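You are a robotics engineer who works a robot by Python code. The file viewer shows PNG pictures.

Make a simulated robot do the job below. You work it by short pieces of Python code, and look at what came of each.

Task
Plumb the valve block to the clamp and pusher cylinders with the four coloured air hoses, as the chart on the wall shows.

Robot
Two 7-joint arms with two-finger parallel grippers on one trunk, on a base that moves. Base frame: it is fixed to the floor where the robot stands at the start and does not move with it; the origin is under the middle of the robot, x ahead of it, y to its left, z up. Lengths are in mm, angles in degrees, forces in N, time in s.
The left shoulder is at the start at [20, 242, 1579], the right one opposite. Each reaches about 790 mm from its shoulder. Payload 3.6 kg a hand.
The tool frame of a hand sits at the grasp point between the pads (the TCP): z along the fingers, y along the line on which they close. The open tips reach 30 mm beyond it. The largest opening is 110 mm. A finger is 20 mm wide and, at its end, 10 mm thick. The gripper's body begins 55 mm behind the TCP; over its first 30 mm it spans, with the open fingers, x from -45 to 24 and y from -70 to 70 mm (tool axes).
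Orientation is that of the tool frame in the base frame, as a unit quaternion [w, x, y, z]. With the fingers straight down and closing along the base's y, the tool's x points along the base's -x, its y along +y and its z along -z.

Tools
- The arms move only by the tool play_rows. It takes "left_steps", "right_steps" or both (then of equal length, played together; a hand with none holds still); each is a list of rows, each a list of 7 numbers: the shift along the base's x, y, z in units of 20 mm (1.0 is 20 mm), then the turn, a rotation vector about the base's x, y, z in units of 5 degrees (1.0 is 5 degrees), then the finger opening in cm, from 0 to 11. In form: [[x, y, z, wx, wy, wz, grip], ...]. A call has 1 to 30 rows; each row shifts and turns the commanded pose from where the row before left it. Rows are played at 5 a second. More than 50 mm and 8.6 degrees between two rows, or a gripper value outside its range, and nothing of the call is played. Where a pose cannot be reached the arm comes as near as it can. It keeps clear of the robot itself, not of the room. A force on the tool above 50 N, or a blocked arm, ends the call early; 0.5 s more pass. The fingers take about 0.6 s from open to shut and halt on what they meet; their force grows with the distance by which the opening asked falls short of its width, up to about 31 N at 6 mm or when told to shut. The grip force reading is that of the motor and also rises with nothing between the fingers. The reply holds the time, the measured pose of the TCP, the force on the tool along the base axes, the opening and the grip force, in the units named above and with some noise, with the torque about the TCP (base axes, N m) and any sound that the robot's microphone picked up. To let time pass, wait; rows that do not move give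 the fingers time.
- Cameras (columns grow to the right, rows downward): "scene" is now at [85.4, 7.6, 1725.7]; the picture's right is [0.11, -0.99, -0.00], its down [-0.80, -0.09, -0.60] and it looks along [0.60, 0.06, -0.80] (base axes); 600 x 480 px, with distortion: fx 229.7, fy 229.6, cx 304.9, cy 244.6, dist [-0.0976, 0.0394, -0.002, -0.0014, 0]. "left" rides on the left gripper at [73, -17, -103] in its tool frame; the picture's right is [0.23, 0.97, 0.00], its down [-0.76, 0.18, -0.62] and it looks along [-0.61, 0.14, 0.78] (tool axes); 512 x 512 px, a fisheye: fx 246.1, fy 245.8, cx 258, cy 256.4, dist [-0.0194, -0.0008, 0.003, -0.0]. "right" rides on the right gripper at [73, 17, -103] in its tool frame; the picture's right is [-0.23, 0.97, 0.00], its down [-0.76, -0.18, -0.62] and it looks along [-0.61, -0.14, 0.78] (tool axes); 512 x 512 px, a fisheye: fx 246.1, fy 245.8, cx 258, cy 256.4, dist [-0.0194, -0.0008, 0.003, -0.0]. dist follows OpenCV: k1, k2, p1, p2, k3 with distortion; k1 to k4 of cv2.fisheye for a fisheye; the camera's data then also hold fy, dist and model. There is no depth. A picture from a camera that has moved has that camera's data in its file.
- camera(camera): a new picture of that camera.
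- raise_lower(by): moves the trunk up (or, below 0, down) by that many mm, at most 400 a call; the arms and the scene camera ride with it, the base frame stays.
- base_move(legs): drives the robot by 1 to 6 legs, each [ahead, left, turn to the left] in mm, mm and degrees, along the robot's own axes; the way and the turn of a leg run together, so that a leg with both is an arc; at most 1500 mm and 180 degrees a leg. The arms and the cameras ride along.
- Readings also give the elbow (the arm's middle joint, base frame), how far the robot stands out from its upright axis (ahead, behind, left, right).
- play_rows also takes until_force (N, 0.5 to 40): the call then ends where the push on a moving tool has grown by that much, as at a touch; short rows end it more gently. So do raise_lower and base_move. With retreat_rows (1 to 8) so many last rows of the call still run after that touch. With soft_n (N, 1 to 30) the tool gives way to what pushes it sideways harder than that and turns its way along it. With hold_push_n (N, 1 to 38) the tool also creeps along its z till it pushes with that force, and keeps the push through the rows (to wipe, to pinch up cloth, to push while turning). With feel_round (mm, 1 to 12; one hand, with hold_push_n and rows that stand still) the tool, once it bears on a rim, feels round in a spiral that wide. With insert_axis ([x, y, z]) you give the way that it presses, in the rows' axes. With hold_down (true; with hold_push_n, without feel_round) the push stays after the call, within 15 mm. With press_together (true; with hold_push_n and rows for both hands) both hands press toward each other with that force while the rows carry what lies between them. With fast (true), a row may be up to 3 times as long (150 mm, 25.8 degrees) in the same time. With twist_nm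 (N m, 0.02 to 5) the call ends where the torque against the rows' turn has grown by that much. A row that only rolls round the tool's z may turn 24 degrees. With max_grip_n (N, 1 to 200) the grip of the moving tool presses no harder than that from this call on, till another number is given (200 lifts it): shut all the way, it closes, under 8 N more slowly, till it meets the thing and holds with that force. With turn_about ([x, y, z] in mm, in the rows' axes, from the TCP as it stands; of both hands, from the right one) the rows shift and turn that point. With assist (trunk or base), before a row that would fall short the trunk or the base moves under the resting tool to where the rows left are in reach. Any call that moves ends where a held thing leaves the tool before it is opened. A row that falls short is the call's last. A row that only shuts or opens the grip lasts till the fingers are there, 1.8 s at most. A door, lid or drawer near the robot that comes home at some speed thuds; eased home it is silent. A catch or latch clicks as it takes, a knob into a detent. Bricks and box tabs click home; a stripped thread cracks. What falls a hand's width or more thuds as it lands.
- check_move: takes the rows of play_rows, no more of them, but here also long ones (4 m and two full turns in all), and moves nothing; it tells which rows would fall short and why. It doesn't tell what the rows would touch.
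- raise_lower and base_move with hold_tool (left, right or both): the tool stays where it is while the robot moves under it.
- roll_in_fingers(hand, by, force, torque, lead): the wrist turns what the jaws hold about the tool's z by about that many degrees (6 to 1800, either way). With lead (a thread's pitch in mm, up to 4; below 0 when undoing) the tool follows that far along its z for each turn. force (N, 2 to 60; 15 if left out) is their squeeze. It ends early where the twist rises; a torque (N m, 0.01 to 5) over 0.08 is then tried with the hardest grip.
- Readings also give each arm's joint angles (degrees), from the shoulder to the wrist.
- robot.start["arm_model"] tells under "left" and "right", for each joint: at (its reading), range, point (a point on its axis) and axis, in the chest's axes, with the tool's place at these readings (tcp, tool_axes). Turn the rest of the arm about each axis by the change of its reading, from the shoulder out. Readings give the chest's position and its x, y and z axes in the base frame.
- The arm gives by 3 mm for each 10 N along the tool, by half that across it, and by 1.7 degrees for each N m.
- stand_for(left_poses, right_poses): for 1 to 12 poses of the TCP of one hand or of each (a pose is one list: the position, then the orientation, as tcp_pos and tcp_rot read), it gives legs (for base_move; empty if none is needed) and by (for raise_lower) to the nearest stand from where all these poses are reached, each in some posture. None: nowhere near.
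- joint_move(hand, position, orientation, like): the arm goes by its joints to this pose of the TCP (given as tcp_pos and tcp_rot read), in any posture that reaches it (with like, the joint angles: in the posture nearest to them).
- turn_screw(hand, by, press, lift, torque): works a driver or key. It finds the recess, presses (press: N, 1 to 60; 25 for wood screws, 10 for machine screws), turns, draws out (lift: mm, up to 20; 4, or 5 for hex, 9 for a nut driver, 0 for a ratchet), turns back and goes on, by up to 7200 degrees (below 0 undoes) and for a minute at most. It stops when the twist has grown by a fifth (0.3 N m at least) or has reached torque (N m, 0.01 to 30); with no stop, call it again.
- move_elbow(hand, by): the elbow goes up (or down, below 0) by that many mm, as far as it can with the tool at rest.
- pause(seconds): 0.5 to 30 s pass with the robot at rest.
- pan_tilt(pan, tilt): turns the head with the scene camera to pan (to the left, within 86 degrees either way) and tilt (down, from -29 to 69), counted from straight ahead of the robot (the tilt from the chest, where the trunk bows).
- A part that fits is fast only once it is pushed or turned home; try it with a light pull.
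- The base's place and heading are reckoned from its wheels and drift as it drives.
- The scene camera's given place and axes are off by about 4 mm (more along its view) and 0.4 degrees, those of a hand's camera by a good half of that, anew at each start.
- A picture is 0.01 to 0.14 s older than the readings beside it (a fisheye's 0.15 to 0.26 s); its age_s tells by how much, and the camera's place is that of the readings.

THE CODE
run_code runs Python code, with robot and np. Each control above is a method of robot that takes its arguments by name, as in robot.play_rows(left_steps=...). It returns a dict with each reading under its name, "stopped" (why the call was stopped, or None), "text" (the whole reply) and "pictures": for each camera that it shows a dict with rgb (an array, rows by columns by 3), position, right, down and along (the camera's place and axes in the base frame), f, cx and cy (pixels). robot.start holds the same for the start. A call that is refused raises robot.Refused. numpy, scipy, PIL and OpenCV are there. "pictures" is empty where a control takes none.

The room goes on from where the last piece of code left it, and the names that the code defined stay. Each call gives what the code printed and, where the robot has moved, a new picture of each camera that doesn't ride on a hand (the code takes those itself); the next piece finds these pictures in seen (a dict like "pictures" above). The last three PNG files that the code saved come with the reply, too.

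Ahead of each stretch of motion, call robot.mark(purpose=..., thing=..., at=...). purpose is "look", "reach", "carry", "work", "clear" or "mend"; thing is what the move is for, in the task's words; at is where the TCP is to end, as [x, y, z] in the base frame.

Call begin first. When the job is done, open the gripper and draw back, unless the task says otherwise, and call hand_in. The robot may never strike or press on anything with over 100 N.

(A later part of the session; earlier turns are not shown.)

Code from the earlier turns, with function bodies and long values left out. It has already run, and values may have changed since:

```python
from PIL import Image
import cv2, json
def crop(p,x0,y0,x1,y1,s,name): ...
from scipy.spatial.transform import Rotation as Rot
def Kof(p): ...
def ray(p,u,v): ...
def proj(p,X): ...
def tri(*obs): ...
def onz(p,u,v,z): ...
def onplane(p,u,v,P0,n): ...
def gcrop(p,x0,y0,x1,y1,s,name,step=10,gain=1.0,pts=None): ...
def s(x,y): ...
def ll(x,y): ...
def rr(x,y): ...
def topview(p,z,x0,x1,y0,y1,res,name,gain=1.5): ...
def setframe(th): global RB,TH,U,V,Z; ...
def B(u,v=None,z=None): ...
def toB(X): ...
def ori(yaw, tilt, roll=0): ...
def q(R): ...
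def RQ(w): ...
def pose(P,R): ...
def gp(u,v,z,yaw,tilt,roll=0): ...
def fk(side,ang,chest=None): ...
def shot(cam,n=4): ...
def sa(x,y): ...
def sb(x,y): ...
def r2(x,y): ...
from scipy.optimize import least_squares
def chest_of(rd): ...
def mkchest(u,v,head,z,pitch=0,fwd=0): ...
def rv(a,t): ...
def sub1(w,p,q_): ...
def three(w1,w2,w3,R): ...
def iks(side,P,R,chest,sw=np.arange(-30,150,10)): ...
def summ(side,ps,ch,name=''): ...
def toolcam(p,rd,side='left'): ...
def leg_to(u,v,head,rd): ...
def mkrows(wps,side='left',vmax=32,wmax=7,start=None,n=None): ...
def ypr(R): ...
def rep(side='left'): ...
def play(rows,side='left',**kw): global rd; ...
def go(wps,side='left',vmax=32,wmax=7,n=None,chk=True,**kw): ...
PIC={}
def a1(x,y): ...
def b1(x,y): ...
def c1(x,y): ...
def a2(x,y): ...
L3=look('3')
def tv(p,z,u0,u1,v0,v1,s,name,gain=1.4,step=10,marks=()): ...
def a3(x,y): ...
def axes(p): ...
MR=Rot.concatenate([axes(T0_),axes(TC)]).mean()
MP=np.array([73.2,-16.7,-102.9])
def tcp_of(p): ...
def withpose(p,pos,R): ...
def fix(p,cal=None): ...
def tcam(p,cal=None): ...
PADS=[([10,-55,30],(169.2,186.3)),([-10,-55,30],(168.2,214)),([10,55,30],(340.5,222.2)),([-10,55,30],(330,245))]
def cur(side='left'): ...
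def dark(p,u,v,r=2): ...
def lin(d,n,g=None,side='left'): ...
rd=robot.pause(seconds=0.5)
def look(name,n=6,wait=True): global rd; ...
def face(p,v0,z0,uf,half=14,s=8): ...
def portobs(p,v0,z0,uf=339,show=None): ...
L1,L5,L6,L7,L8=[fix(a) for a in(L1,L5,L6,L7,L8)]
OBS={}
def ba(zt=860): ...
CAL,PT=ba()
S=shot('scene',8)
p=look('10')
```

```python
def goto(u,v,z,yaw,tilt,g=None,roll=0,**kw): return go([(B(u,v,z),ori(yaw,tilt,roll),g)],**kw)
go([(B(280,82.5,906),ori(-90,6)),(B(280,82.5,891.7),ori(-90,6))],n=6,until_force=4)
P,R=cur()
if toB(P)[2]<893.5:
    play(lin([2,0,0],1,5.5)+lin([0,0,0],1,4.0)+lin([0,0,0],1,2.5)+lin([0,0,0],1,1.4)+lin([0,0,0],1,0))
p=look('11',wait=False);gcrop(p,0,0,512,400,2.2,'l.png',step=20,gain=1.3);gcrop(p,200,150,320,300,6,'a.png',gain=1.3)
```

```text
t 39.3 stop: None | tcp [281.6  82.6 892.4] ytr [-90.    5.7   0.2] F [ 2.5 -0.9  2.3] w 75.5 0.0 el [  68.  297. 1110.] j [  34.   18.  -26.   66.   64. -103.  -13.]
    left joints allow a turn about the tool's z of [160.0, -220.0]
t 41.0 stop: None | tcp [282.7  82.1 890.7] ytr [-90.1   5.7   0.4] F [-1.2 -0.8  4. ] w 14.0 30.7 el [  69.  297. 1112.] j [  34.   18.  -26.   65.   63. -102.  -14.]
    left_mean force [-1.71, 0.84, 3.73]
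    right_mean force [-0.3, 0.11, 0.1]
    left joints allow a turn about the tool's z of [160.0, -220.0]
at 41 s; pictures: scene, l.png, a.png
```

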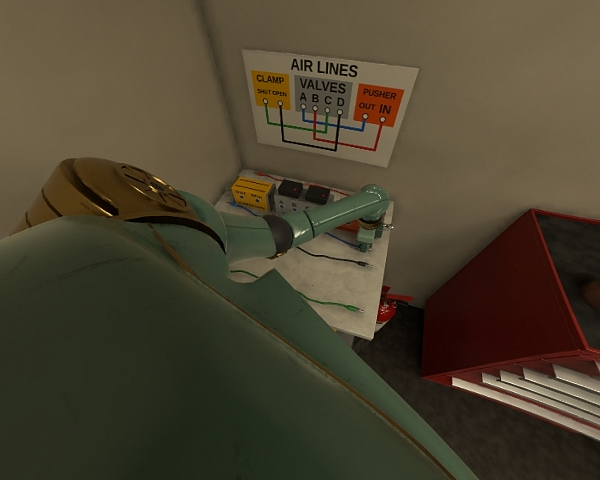

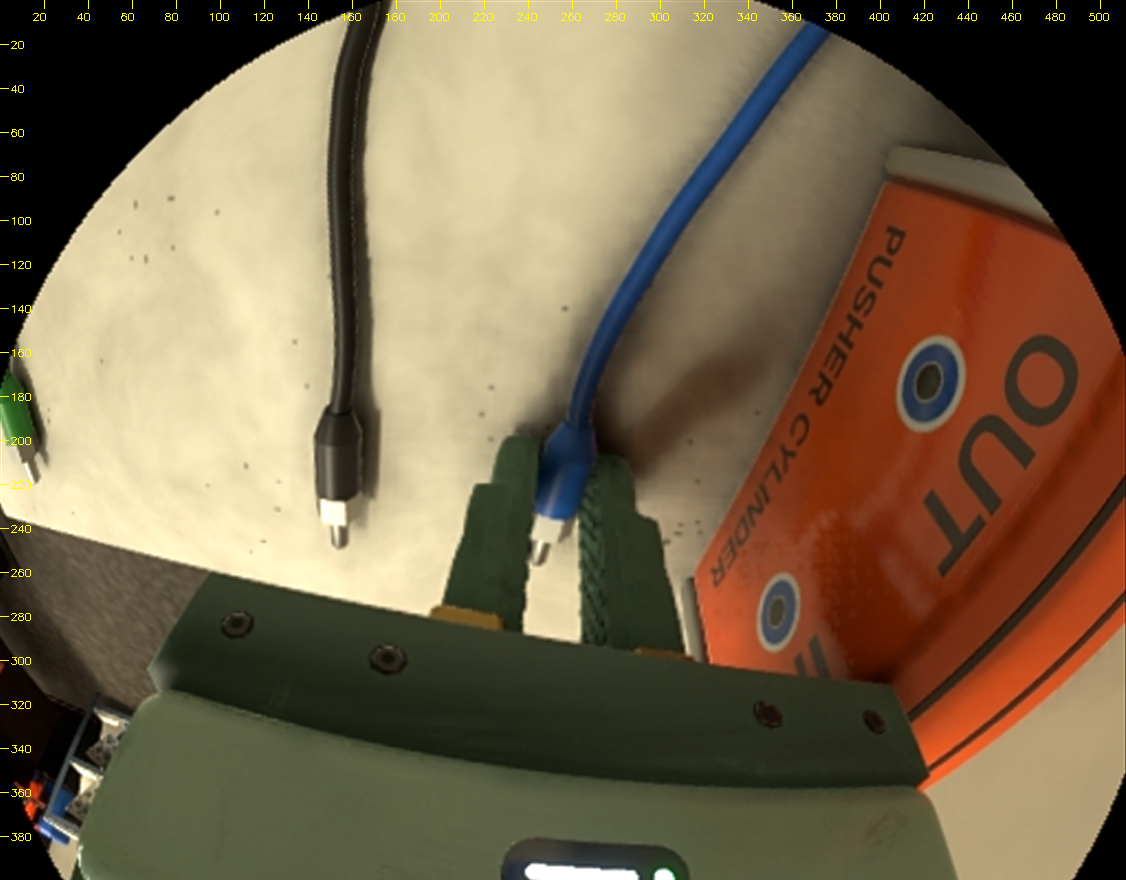

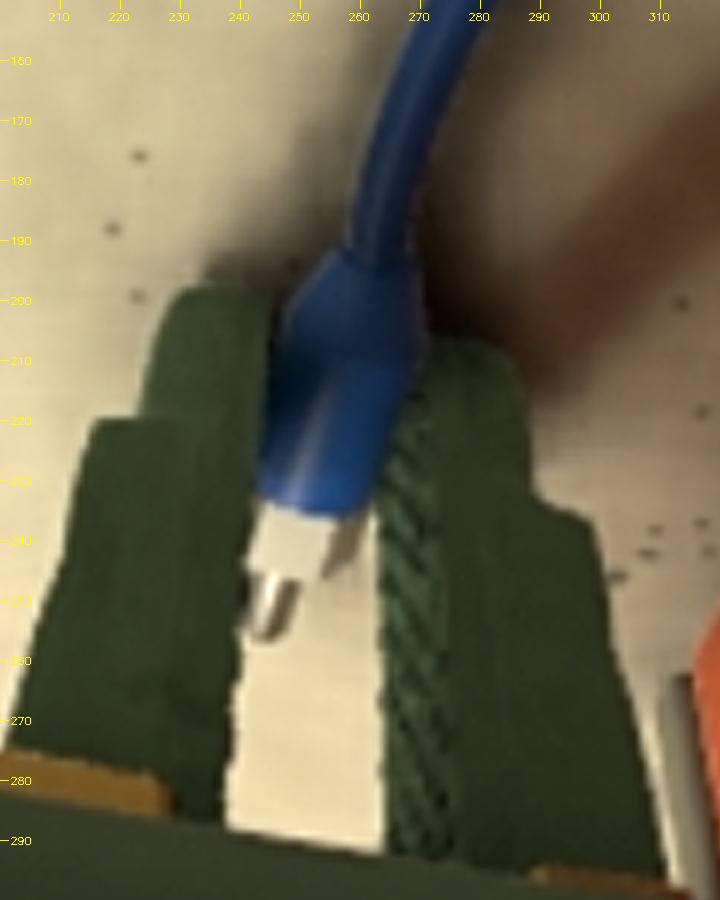

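```python
robot.mark(purpose='carry',thing='blue hose to pusher OUT',at=B(295,152,933).tolist())
go([(B(280,85,908),ori(-88,6),0),(B(268,112,935),ori(-60,6),0)],vmax=14,wmax=6)
p=look('12');gcrop(p,0,0,512,400,2.2,'l.png',step=20,gain=1.3);gcrop(p,200,150,320,300,6,'a.png',gain=1.3)
S=shot('scene',8);gcrop(S,200,150,410,340,5.5,'b.png',gain=1.6);rep()
```

```text
t 43.0 stop: None | tcp [267.9 112.3 934.9] ytr [-60.2   6.4  -0.6] F [-0.3 -0.5 -0.6] w 14.0 30.8 el [  48.  328. 1096.] j [  27.   21.  -19.   84.   67. -117.   25.]
    left joints allow a turn about the tool's z of [200.0, -180.0]
t 43.5 stop: None | tcp [268.  112.3 934.9] ytr [-60.2   6.4  -0.6] F [ 0.4 -1.1 -1. ] w 14.0 30.6 el [  48.  328. 1096.] j [  27.   21.  -19.   84.   67. -117.   25.]
    left_mean force [-0.01, 0.1, -0.27]
    right_mean force [-0.16, -0.03, 0.2]
at 44 s; pictures: scene, l.png, a.png, b.png
```

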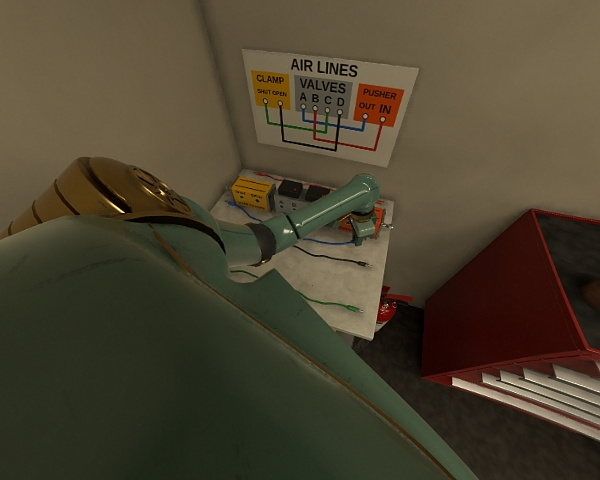

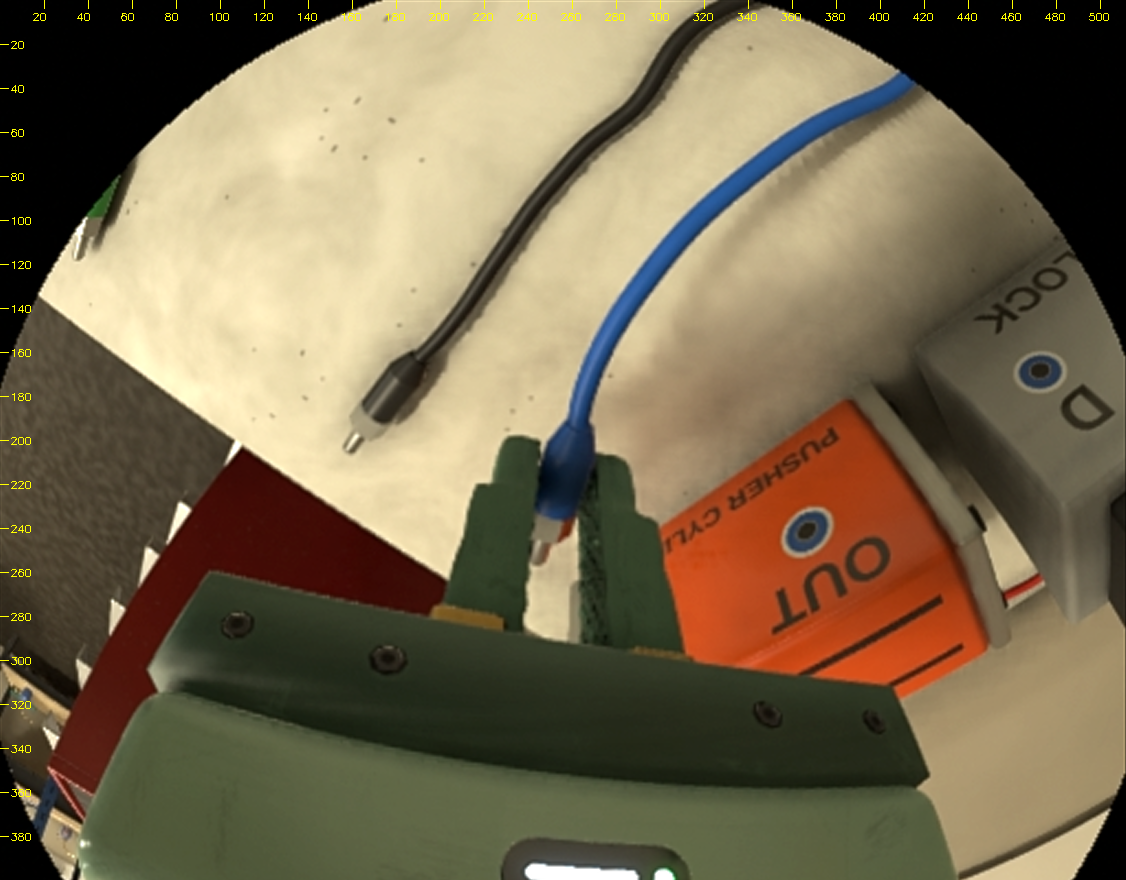

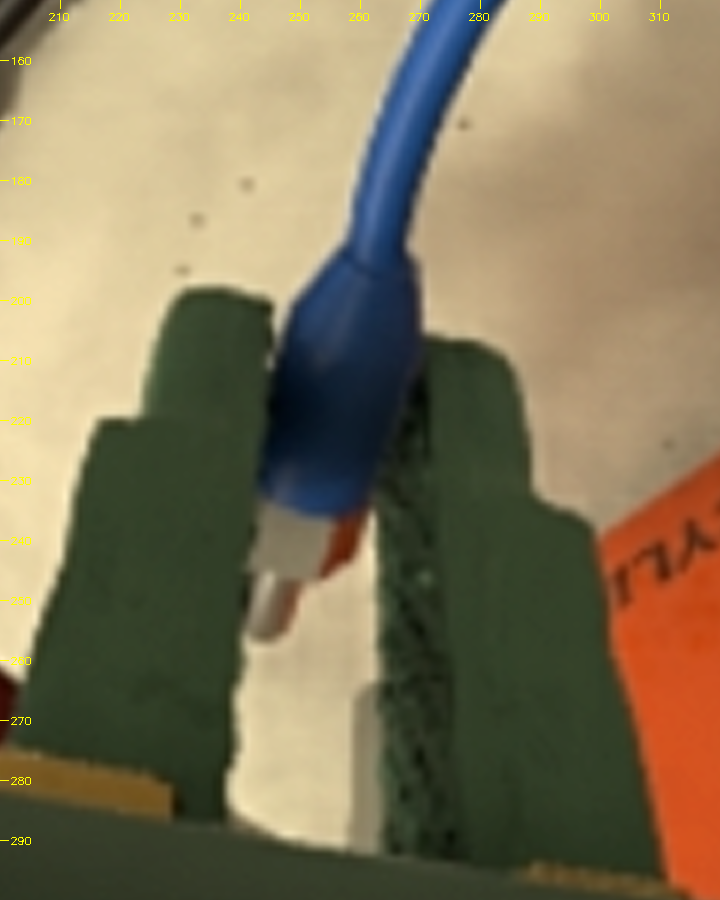

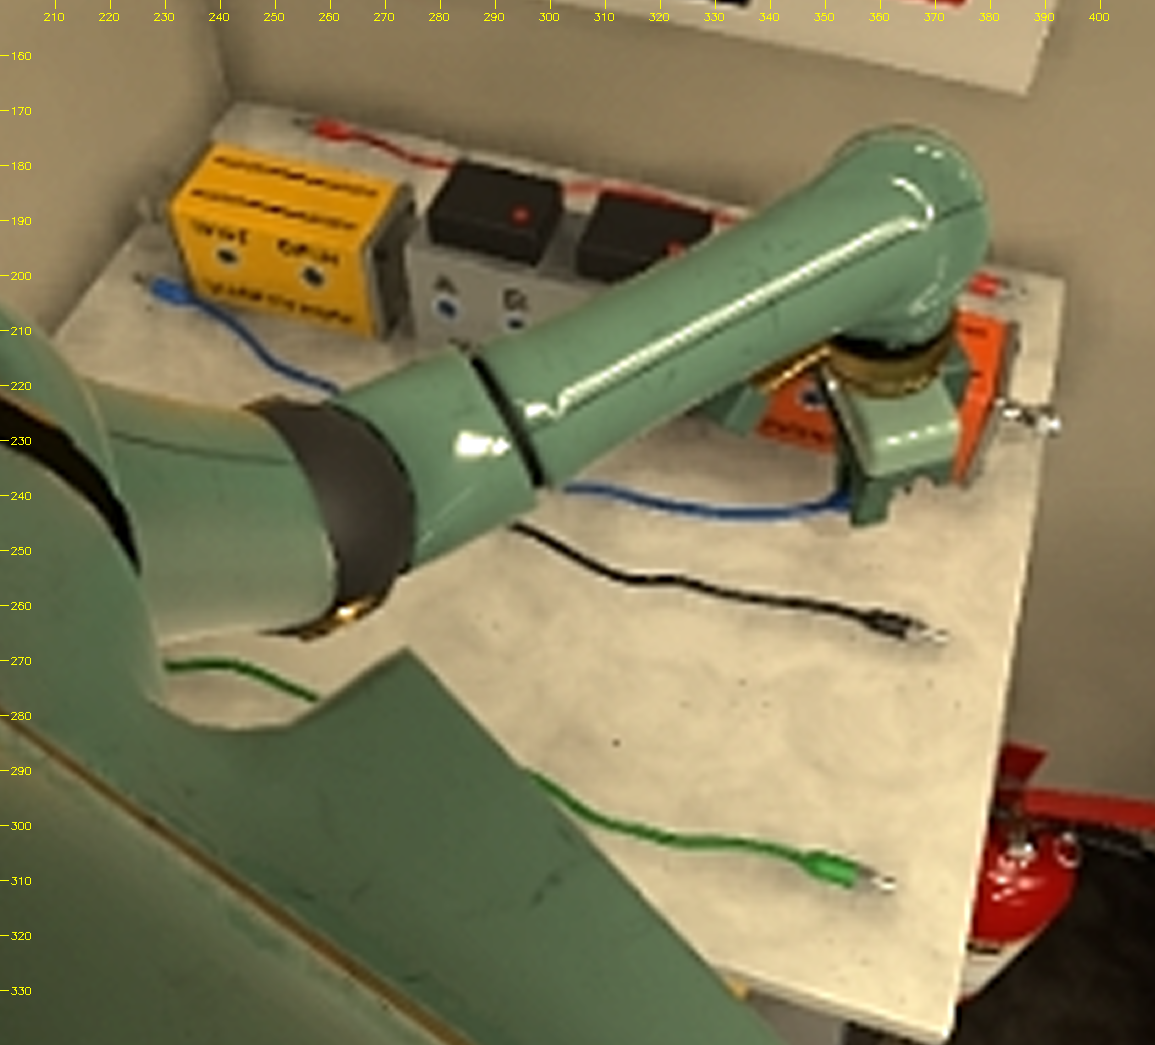

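```python
L10,L11,L12=PIC['10'],PIC['11'],PIC['12'];sh=[]
for n,v0,ps in[('OUT',150,[L1,L10,L11,L12]),('IN',87,[L1,L11]),('D',248,[L1,L12])]:
    OBS[n]=[]
    for p in ps:
        o,i=portobs(fix(p),v0,907,uf=336,show=sh);print(n,np.array(i));OBS[n].append(o)
Image.fromarray(np.vstack([np.hstack(sh[:4]),np.hstack(sh[4:])])).save('b.png')
for i,a in enumerate([(591,285),(526,351),(352,309),(286,194),(161,326)]):
    o=dark(L10,a[0]/2.2,a[1]/2.2);X=onz(*o,860);ob=[o]
    for p in (L11,L12):
        uv=proj(p,X)[0]
        try:
            d=dark(p,*uv)
            if np.hypot(d[1]-uv[0],d[2]-uv[1])<3: ob.append(d)
        except Exception as e: pass
    if len(ob)>1: OBS['spr%d'%i]=ob
CAL,PT=ba()
for n in PT:
    if not n.startswith('sp'): print(n,toB(PT[n]))
PROF=[(-18.5,3.6),(-9.3,6.75),(9.3,6.75),(18.5,6.4),(18.6,2.8),(31,2.8),(32.5,1.8)]
def plugrings(c,pitch,yaw=0):
    R=Rot.from_euler('zy',[yaw,pitch],degrees=True);t=np.linspace(0,2*np.pi,40)
    return [np.array(c)+R.apply(np.stack([np.full(40,-s_),r*np.cos(t),r*np.sin(t)],1)) for s_,r in PROF]
def overlay(p,rings,name,box=(215,175,305,275),s=10,gain=1.3,tool=True):
    gcrop(p,*box,s,name,gain=gain);im=np.array(Image.open(name));c=tcam(p) if tool else p
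    for r in rings:
        uv=(proj(c,r)-box[:2])*s
        for a in uv: cv2.circle(im,(int(a[0]),int(a[1])),1,(255,0,255),-1)
    Image.fromarray(im).save(name)
overlay(L12,plugrings([-1,0,24.3],6),'a.png')
```

```text
OUT [152.  905.6   6.2]
OUT [150.3 907.9   7.6]
OUT [149.7 907.2   7.6]
OUT [150.5 908.1   7.4]
IN [ 87.7 904.1   6.2]
IN [ 84.7 905.8   7.5]
D [248.2 907.8   6.1]
D [245.3 910.    7.3]
cal [0.59, 1.18, -0.83, -0.04, -0.28, -0.09] rms 0.9772402238447101 pads [ 0.7  0.   0.3  0.3 -0.  -0.9 -0.8  0.2]
OPEN [340.  489.5 907.3]
SHUT [341.1 554.  906.7]
cl_bl [391.4 580.  943.3]
clampBFL [340.9 589.9 861. ]
OUT [334.3 151.1 909.8]
IN [334.   87.7 909.1]
D [337.3 246.7 908.3]
at 44 s; pictures: b.png, a.png
```

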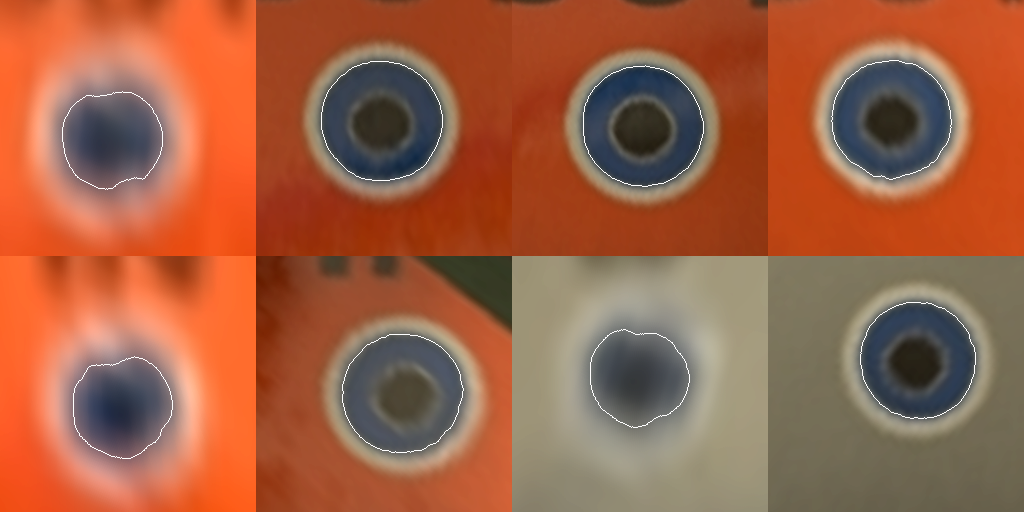

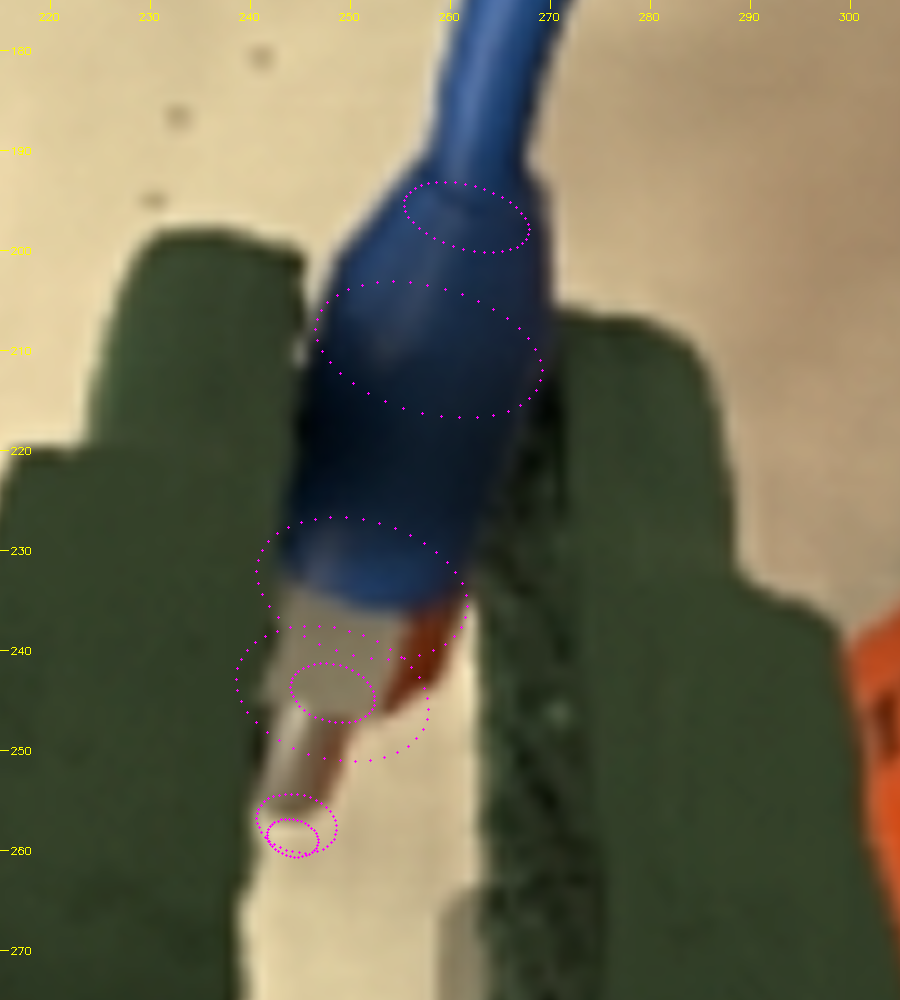

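```python
CAL=np.array([0.2,1.3,-0.7,-0.03,-0.18,-0.05])
YAW=-0.8
def tipof(c,pitch,yaw=0): return np.array(c)+Rot.from_euler('zy',[yaw,pitch],degrees=True).apply([-32.5,0,0])
def pre(port,tip,tilt,gap=6,yaw=None):
    R=ori(YAW if yaw is None else yaw,tilt);return (B(np.array(port)-[gap,0,0])-R.apply(tip),R,0)
overlay(L12,plugrings([2.5,0,24],6,1.0),'b.png')
TIP=tipof([2.5,0,24],6,1.0);print(TIP)
PORT={'OUT':[335,151,908.5]}
go([(B(278,140,936),ori(-22,6),0),pre(PORT['OUT'],TIP,6)],vmax=14,wmax=7)
p=look('13');gcrop(p,0,0,512,400,2.2,'l.png',step=20,gain=1.3)
def portrings(port,rs=(3.7,7.4)):
    t=np.linspace(0,2*np.pi,40);return [B(np.array(port)+np.stack([0*t,r*np.cos(t),r*np.sin(t)],1)) for r in rs]
overlay(p,portrings(PORT['OUT']),'a.png',box=(215,215,285,295),s=12,tool=False)
def tipnow(): P,R=cur();return toB(P+R.apply(TIP))
print(tipnow())
```

```text
[-29.8  -0.6  27.4]
t 46.0 stop: None | tcp [297.2 152.  932.8] ytr [-0.7  5.9  0.2] F [0.1 0.7 0.3] w 14.0 30.2 el [  37.  307. 1088.] j [  26.   14.   -6.   80.   54. -121.   74.]
    left joints allow a turn about the tool's z of [260.0, -130.0]
[329.2 151.5 908.5]
at 47 s; pictures: scene, b.png, l.png, a.png
```

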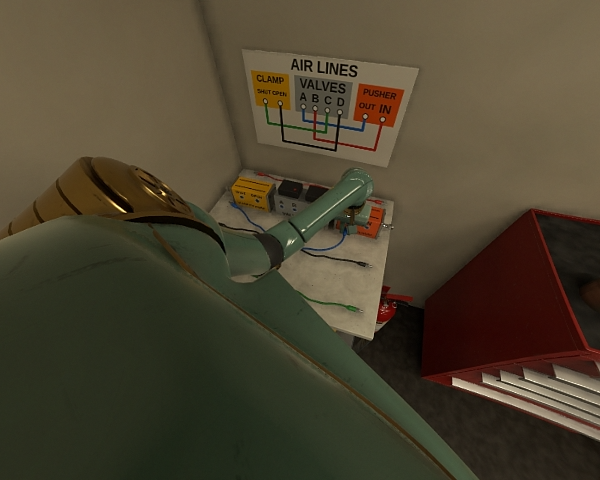

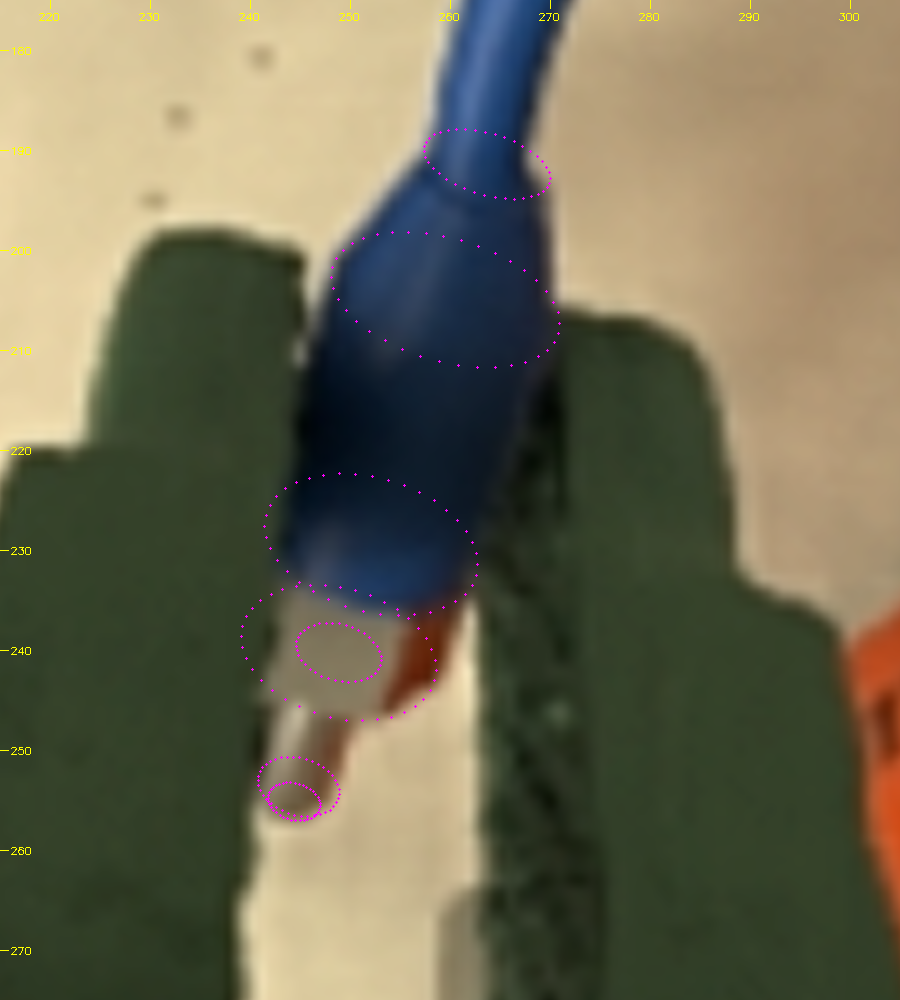

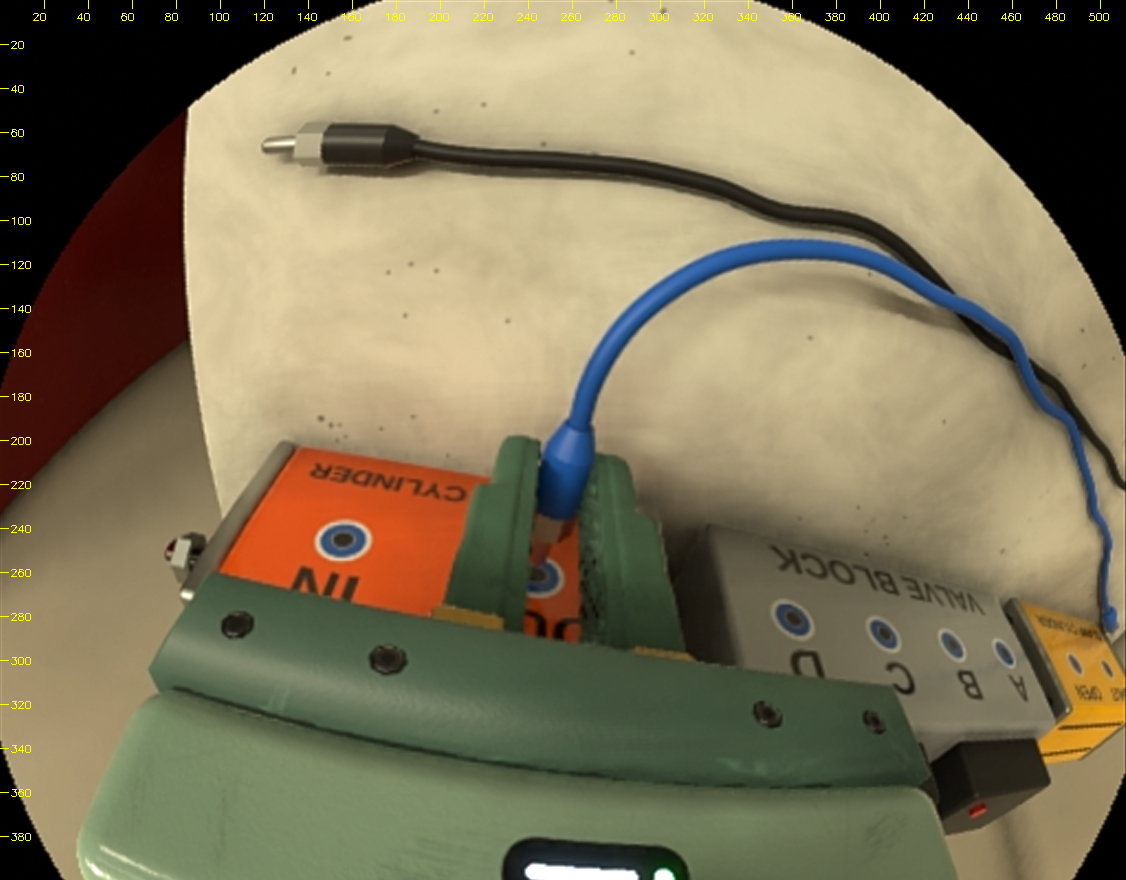

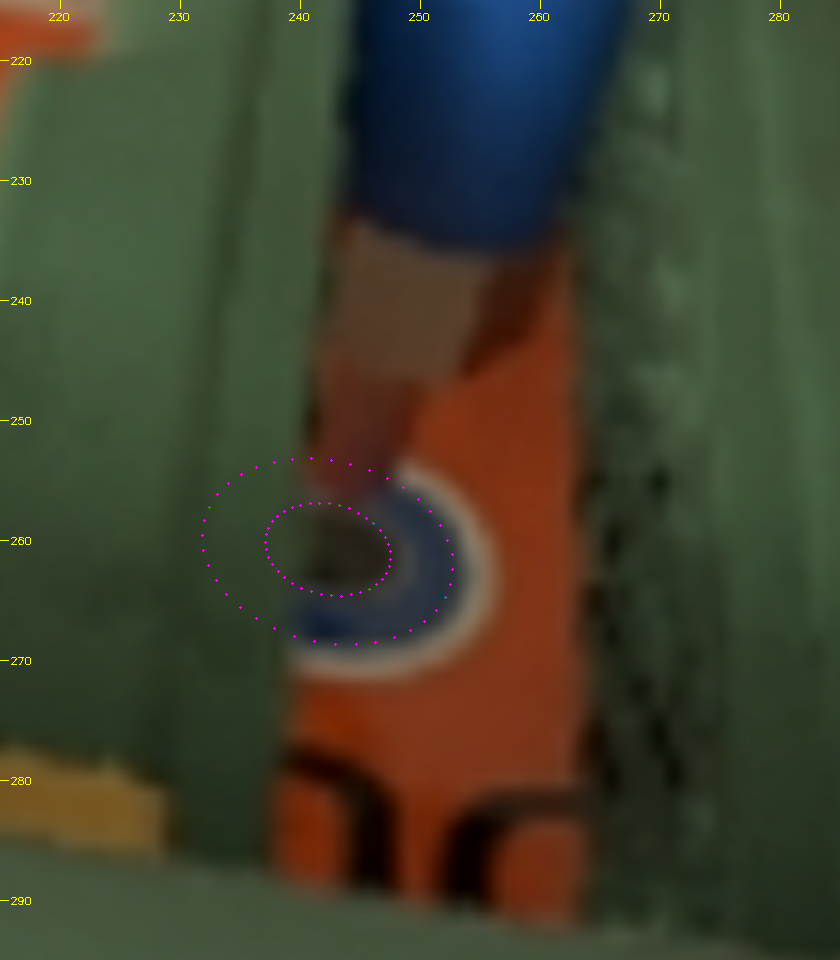

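```python
L13=PIC['13']
robot.mark(purpose='work',thing='blue hose plug into pusher OUT',at=B(318,152.6,933).tolist())
play(lin([3,0.6,0],1)+lin([21,-0.3,0],10),until_force=10);print(tipnow());print([l for l in rd['text'].split('\n') if 'sound' in l or 'click' in l])
p=look('14',wait=False);gcrop(p,215,185,295,295,9,'a.png',gain=1.5)
```

```text
t 49.3 stop: stopped in row 10 (left hand): the force on the tool changed by as much as was asked; the commanded pose now lies on the row's line, as far along as the tool got | tcp [314.  152.7 933.2] ytr [-0.9  5.4  0.4] F [-4.   1.3  1.1] w 13.8 29.9 el [  51.  300. 1094.] j [  29.   15.   -6.   76.   54. -119.   72.]
    left joints allow a turn about the tool's z of [250.0, -140.0]
    stopped in row 10 (left hand) the force on the tool changed by as much as was asked; the commanded pose now lies on the row's line, as far along as the tool got
[346.3 151.8 908.8]
[]
at 49 s; pictures: scene, a.png
```

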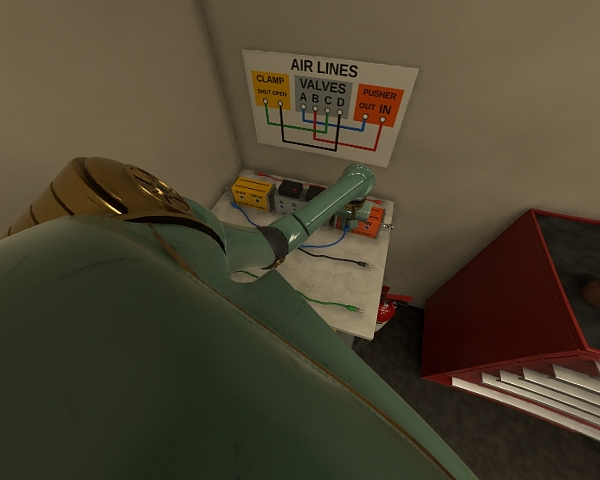

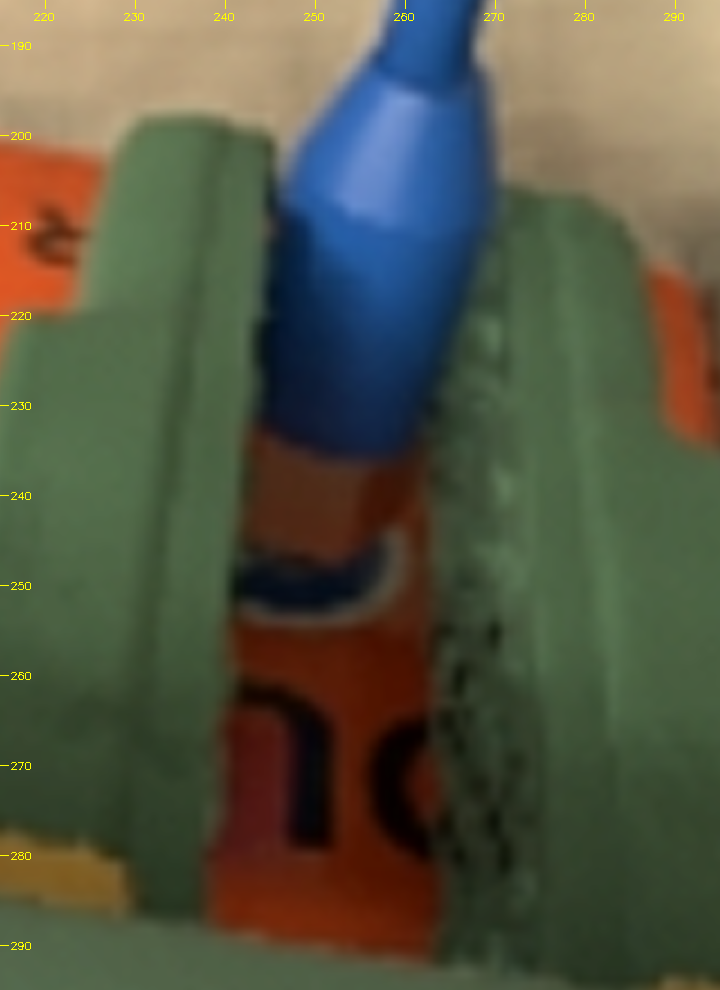

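```python
play(lin([12,-0.15,0],8),until_force=22);print(tipnow());print(rd['text'][-300:])
p=look('15',wait=False);gcrop(p,215,185,295,295,9,'a.png',gain=1.5)
```

```text
t 51.1 stop: None | tcp [317.7 153.2 934.4] ytr [-0.5  5.1  0.3] F [-20.9   1.6   3.6] w 13.8 30.1 el [  57.  296. 1099.] j [  30.   15.   -7.   73.   54. -118.   71.]
    left joints allow a turn about the tool's z of [250.0, -160.0]
    heard snap
[349.8 152.5 909.7]
trunk travel left (down, up): [-468.0, 295.0]
robot x, y, heading: [218.8, 39.2, -45.2]
stands out: [547.0, 303.0, 385.0, 595.0]
chest position: [226.4, 25.0, 1354.7]
chest axes: [[0.7027, -0.7105, -0.0374], [0.711, 0.7032, 0.0011], [0.0255, -0.0274, 0.9993]]
head pan, tilt: [48.1, 55.0]
heard: snap
at 51 s; pictures: scene, a.png
```

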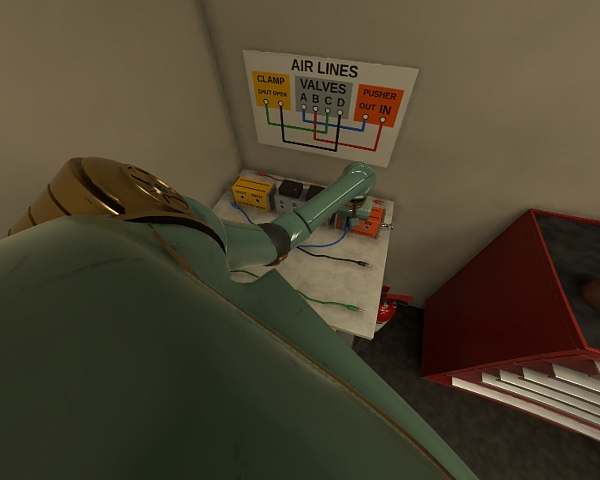

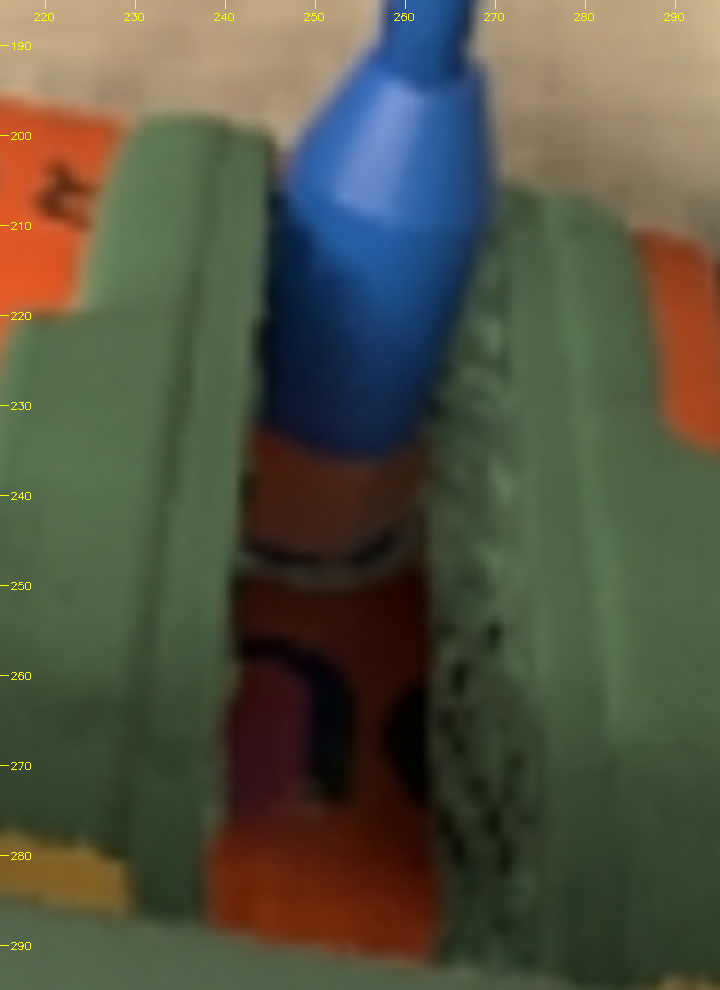

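```python
def Fu(): return float(np.array(rd['left_force'])@U)
play(lin([-5,0,0],2));print(tipnow())
if Fu()<3:
    play(lin([-(5-Fu())/2.3,0,0],2));print(tipnow())
S=shot('scene',8);gcrop(S,200,150,410,340,5.5,'b.png',gain=1.6);tv(S,865,150,400,380,700,3.5,'c.png',step=10,gain=1.6)
```

```text
t 52.4 stop: None | tcp [316.7 152.2 933.3] ytr [-0.6  5.3  0.2] F [-8.4 -0.3  2.2] w 13.8 29.8 el [  53.  300. 1098.] j [  30.   15.   -6.   74.   54. -118.   71.]
    left joints allow a turn about the tool's z of [250.0, -150.0]
[348.9 151.4 908.8]
t 53.1 stop: None | tcp [316.8 152.4 933.4] ytr [-0.4  6.2  0.3] F [7.4 0.1 0.2] w 13.8 29.7 el [  50.  302. 1096.] j [  29.   15.   -7.   76.   53. -118.   72.]
    left joints allow a turn about the tool's z of [250.0, -140.0]
[349.4 151.7 909.4]
at 53 s; pictures: scene, b.png, c.png
```

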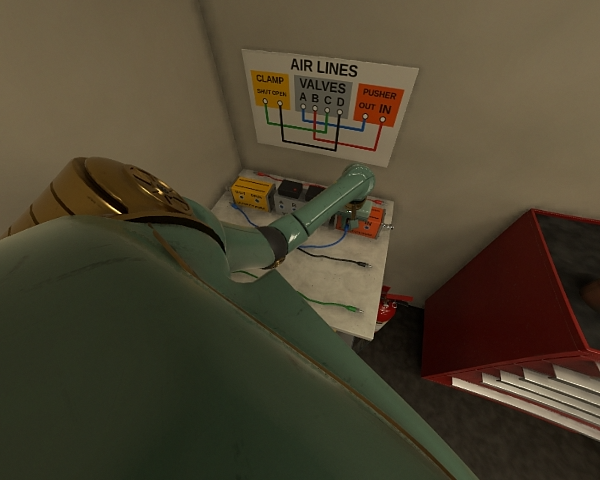

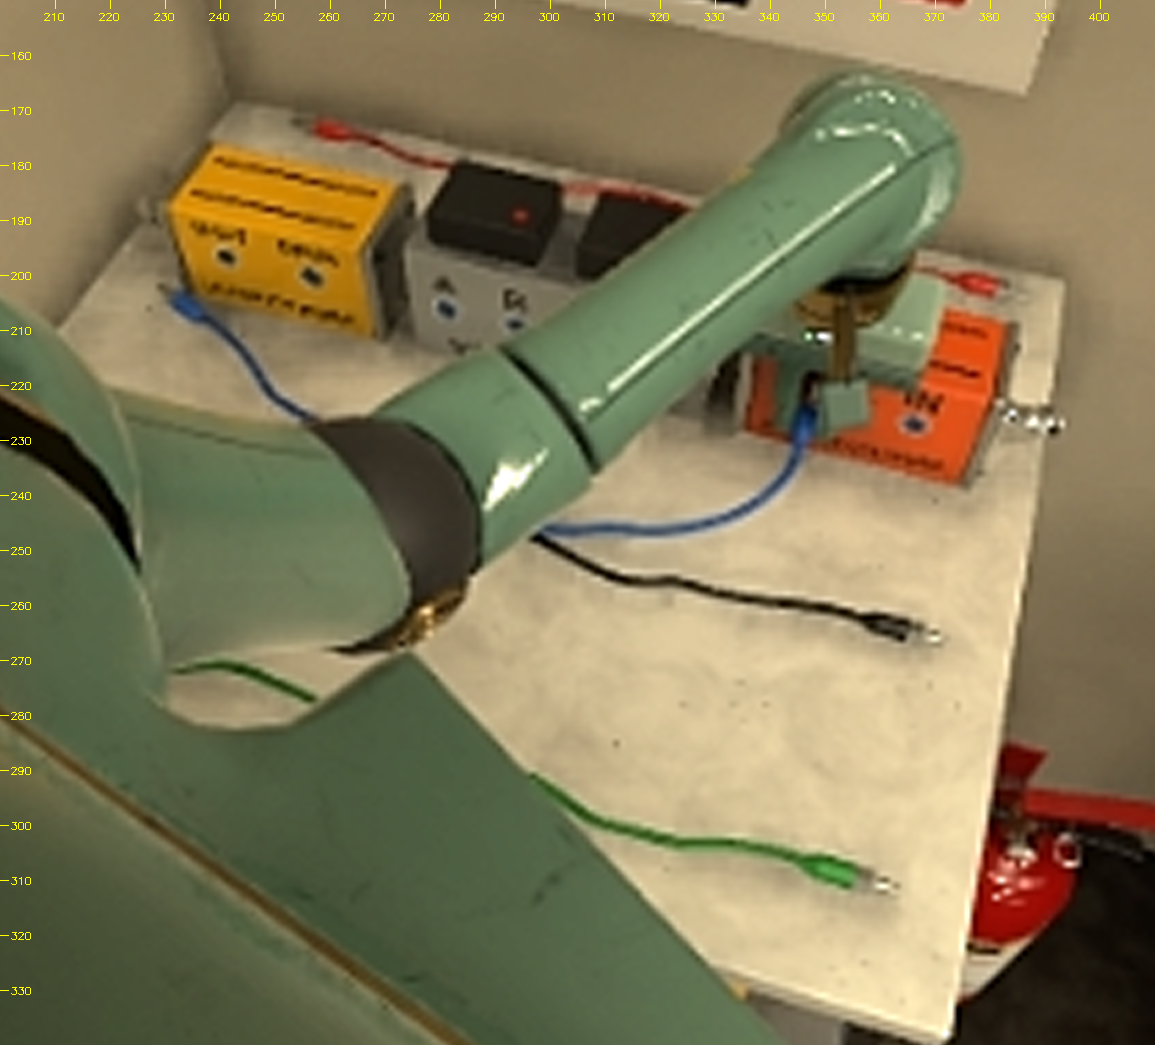

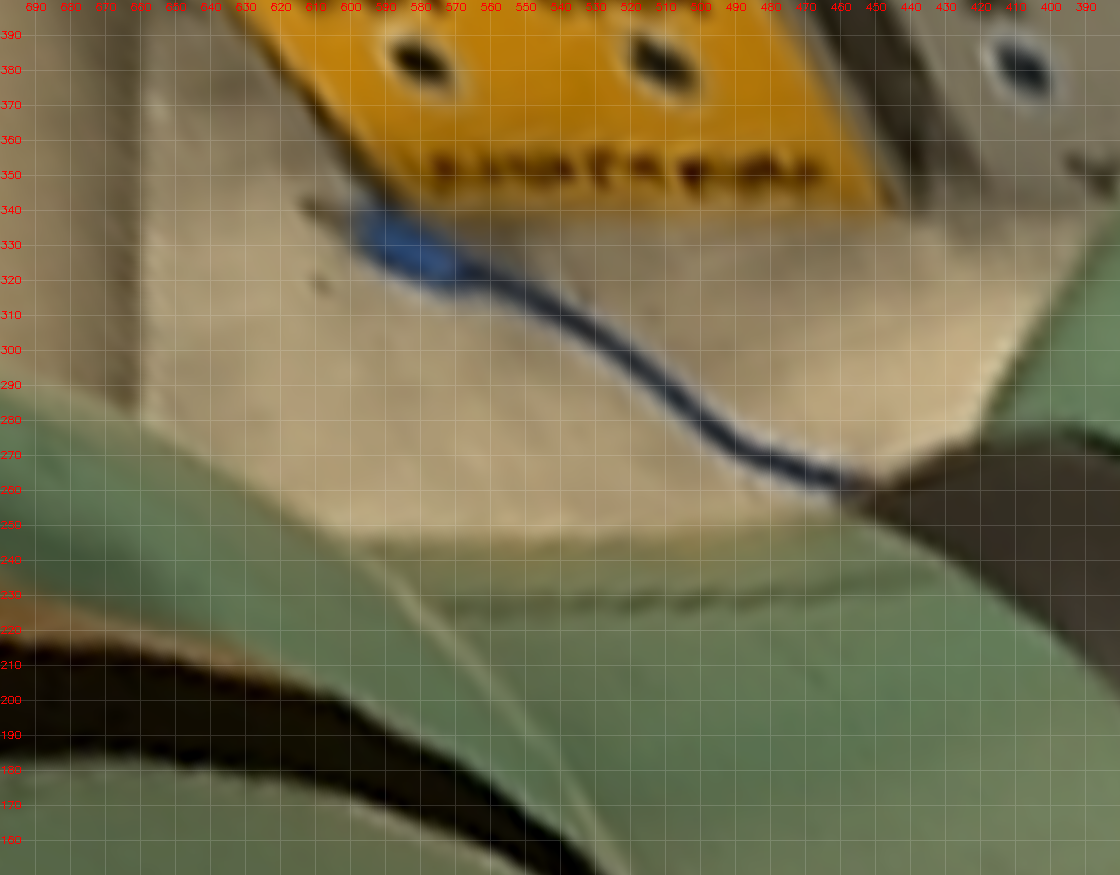

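```python
def release(thing):
    P,R=cur();robot.mark(purpose='clear',thing=thing,at=(P+np.array([-12,0,30])@RB.T).tolist())
    play(lin([min(max(Fu(),0),8)/2.6,0,0],1,0)+lin([0,0,0],2,2.6)+lin([-2,0,8],1,2.6)+lin([-10,0,22],1,2.6))
release('blue hose at pusher OUT')
robot.mark(purpose='reach',thing='blue hose, behind its free plug',at=B(290,535,892).tolist())
go([(B(270,200,975),ori(8,6),3.0),(B(265,480,950),ori(55,8),4.0),(B(284,530,918),ori(62,8),4.2)])
p=look('16');tv(p,865,200,360,460,680,5,'b.png');gcrop(p,0,0,512,400,2.2,'l.png',step=20,gain=1.3)
S=shot('scene',8);gcrop(S,200,150,410,340,5.5,'a.png',gain=1.6)
```

```text
t 54.9 stop: None | tcp [304.8 152.9 963.3] ytr [-0.5  5.8 -0.1] F [ 0.2 -0.6  0.1] w 25.7 0.1 el [  41.  298. 1093.] j [  28.   13.   -3.   83.   57. -129.   77.]
    left joints allow a turn about the tool's z of [260.0, -130.0]
t 58.7 stop: None | tcp [285.3 530.1 916.4] ytr [61.9  8.1  0.2] F [-0.8 -0.7 -0.1] w 41.9 0.1 el [  -8.  449. 1095.] j [   5.   31.   37.   76.   53. -113.   89.]
    left joints allow a turn about the tool's z of [270.0, -160.0]
at 59 s; pictures: scene, b.png, l.png, a.png
```

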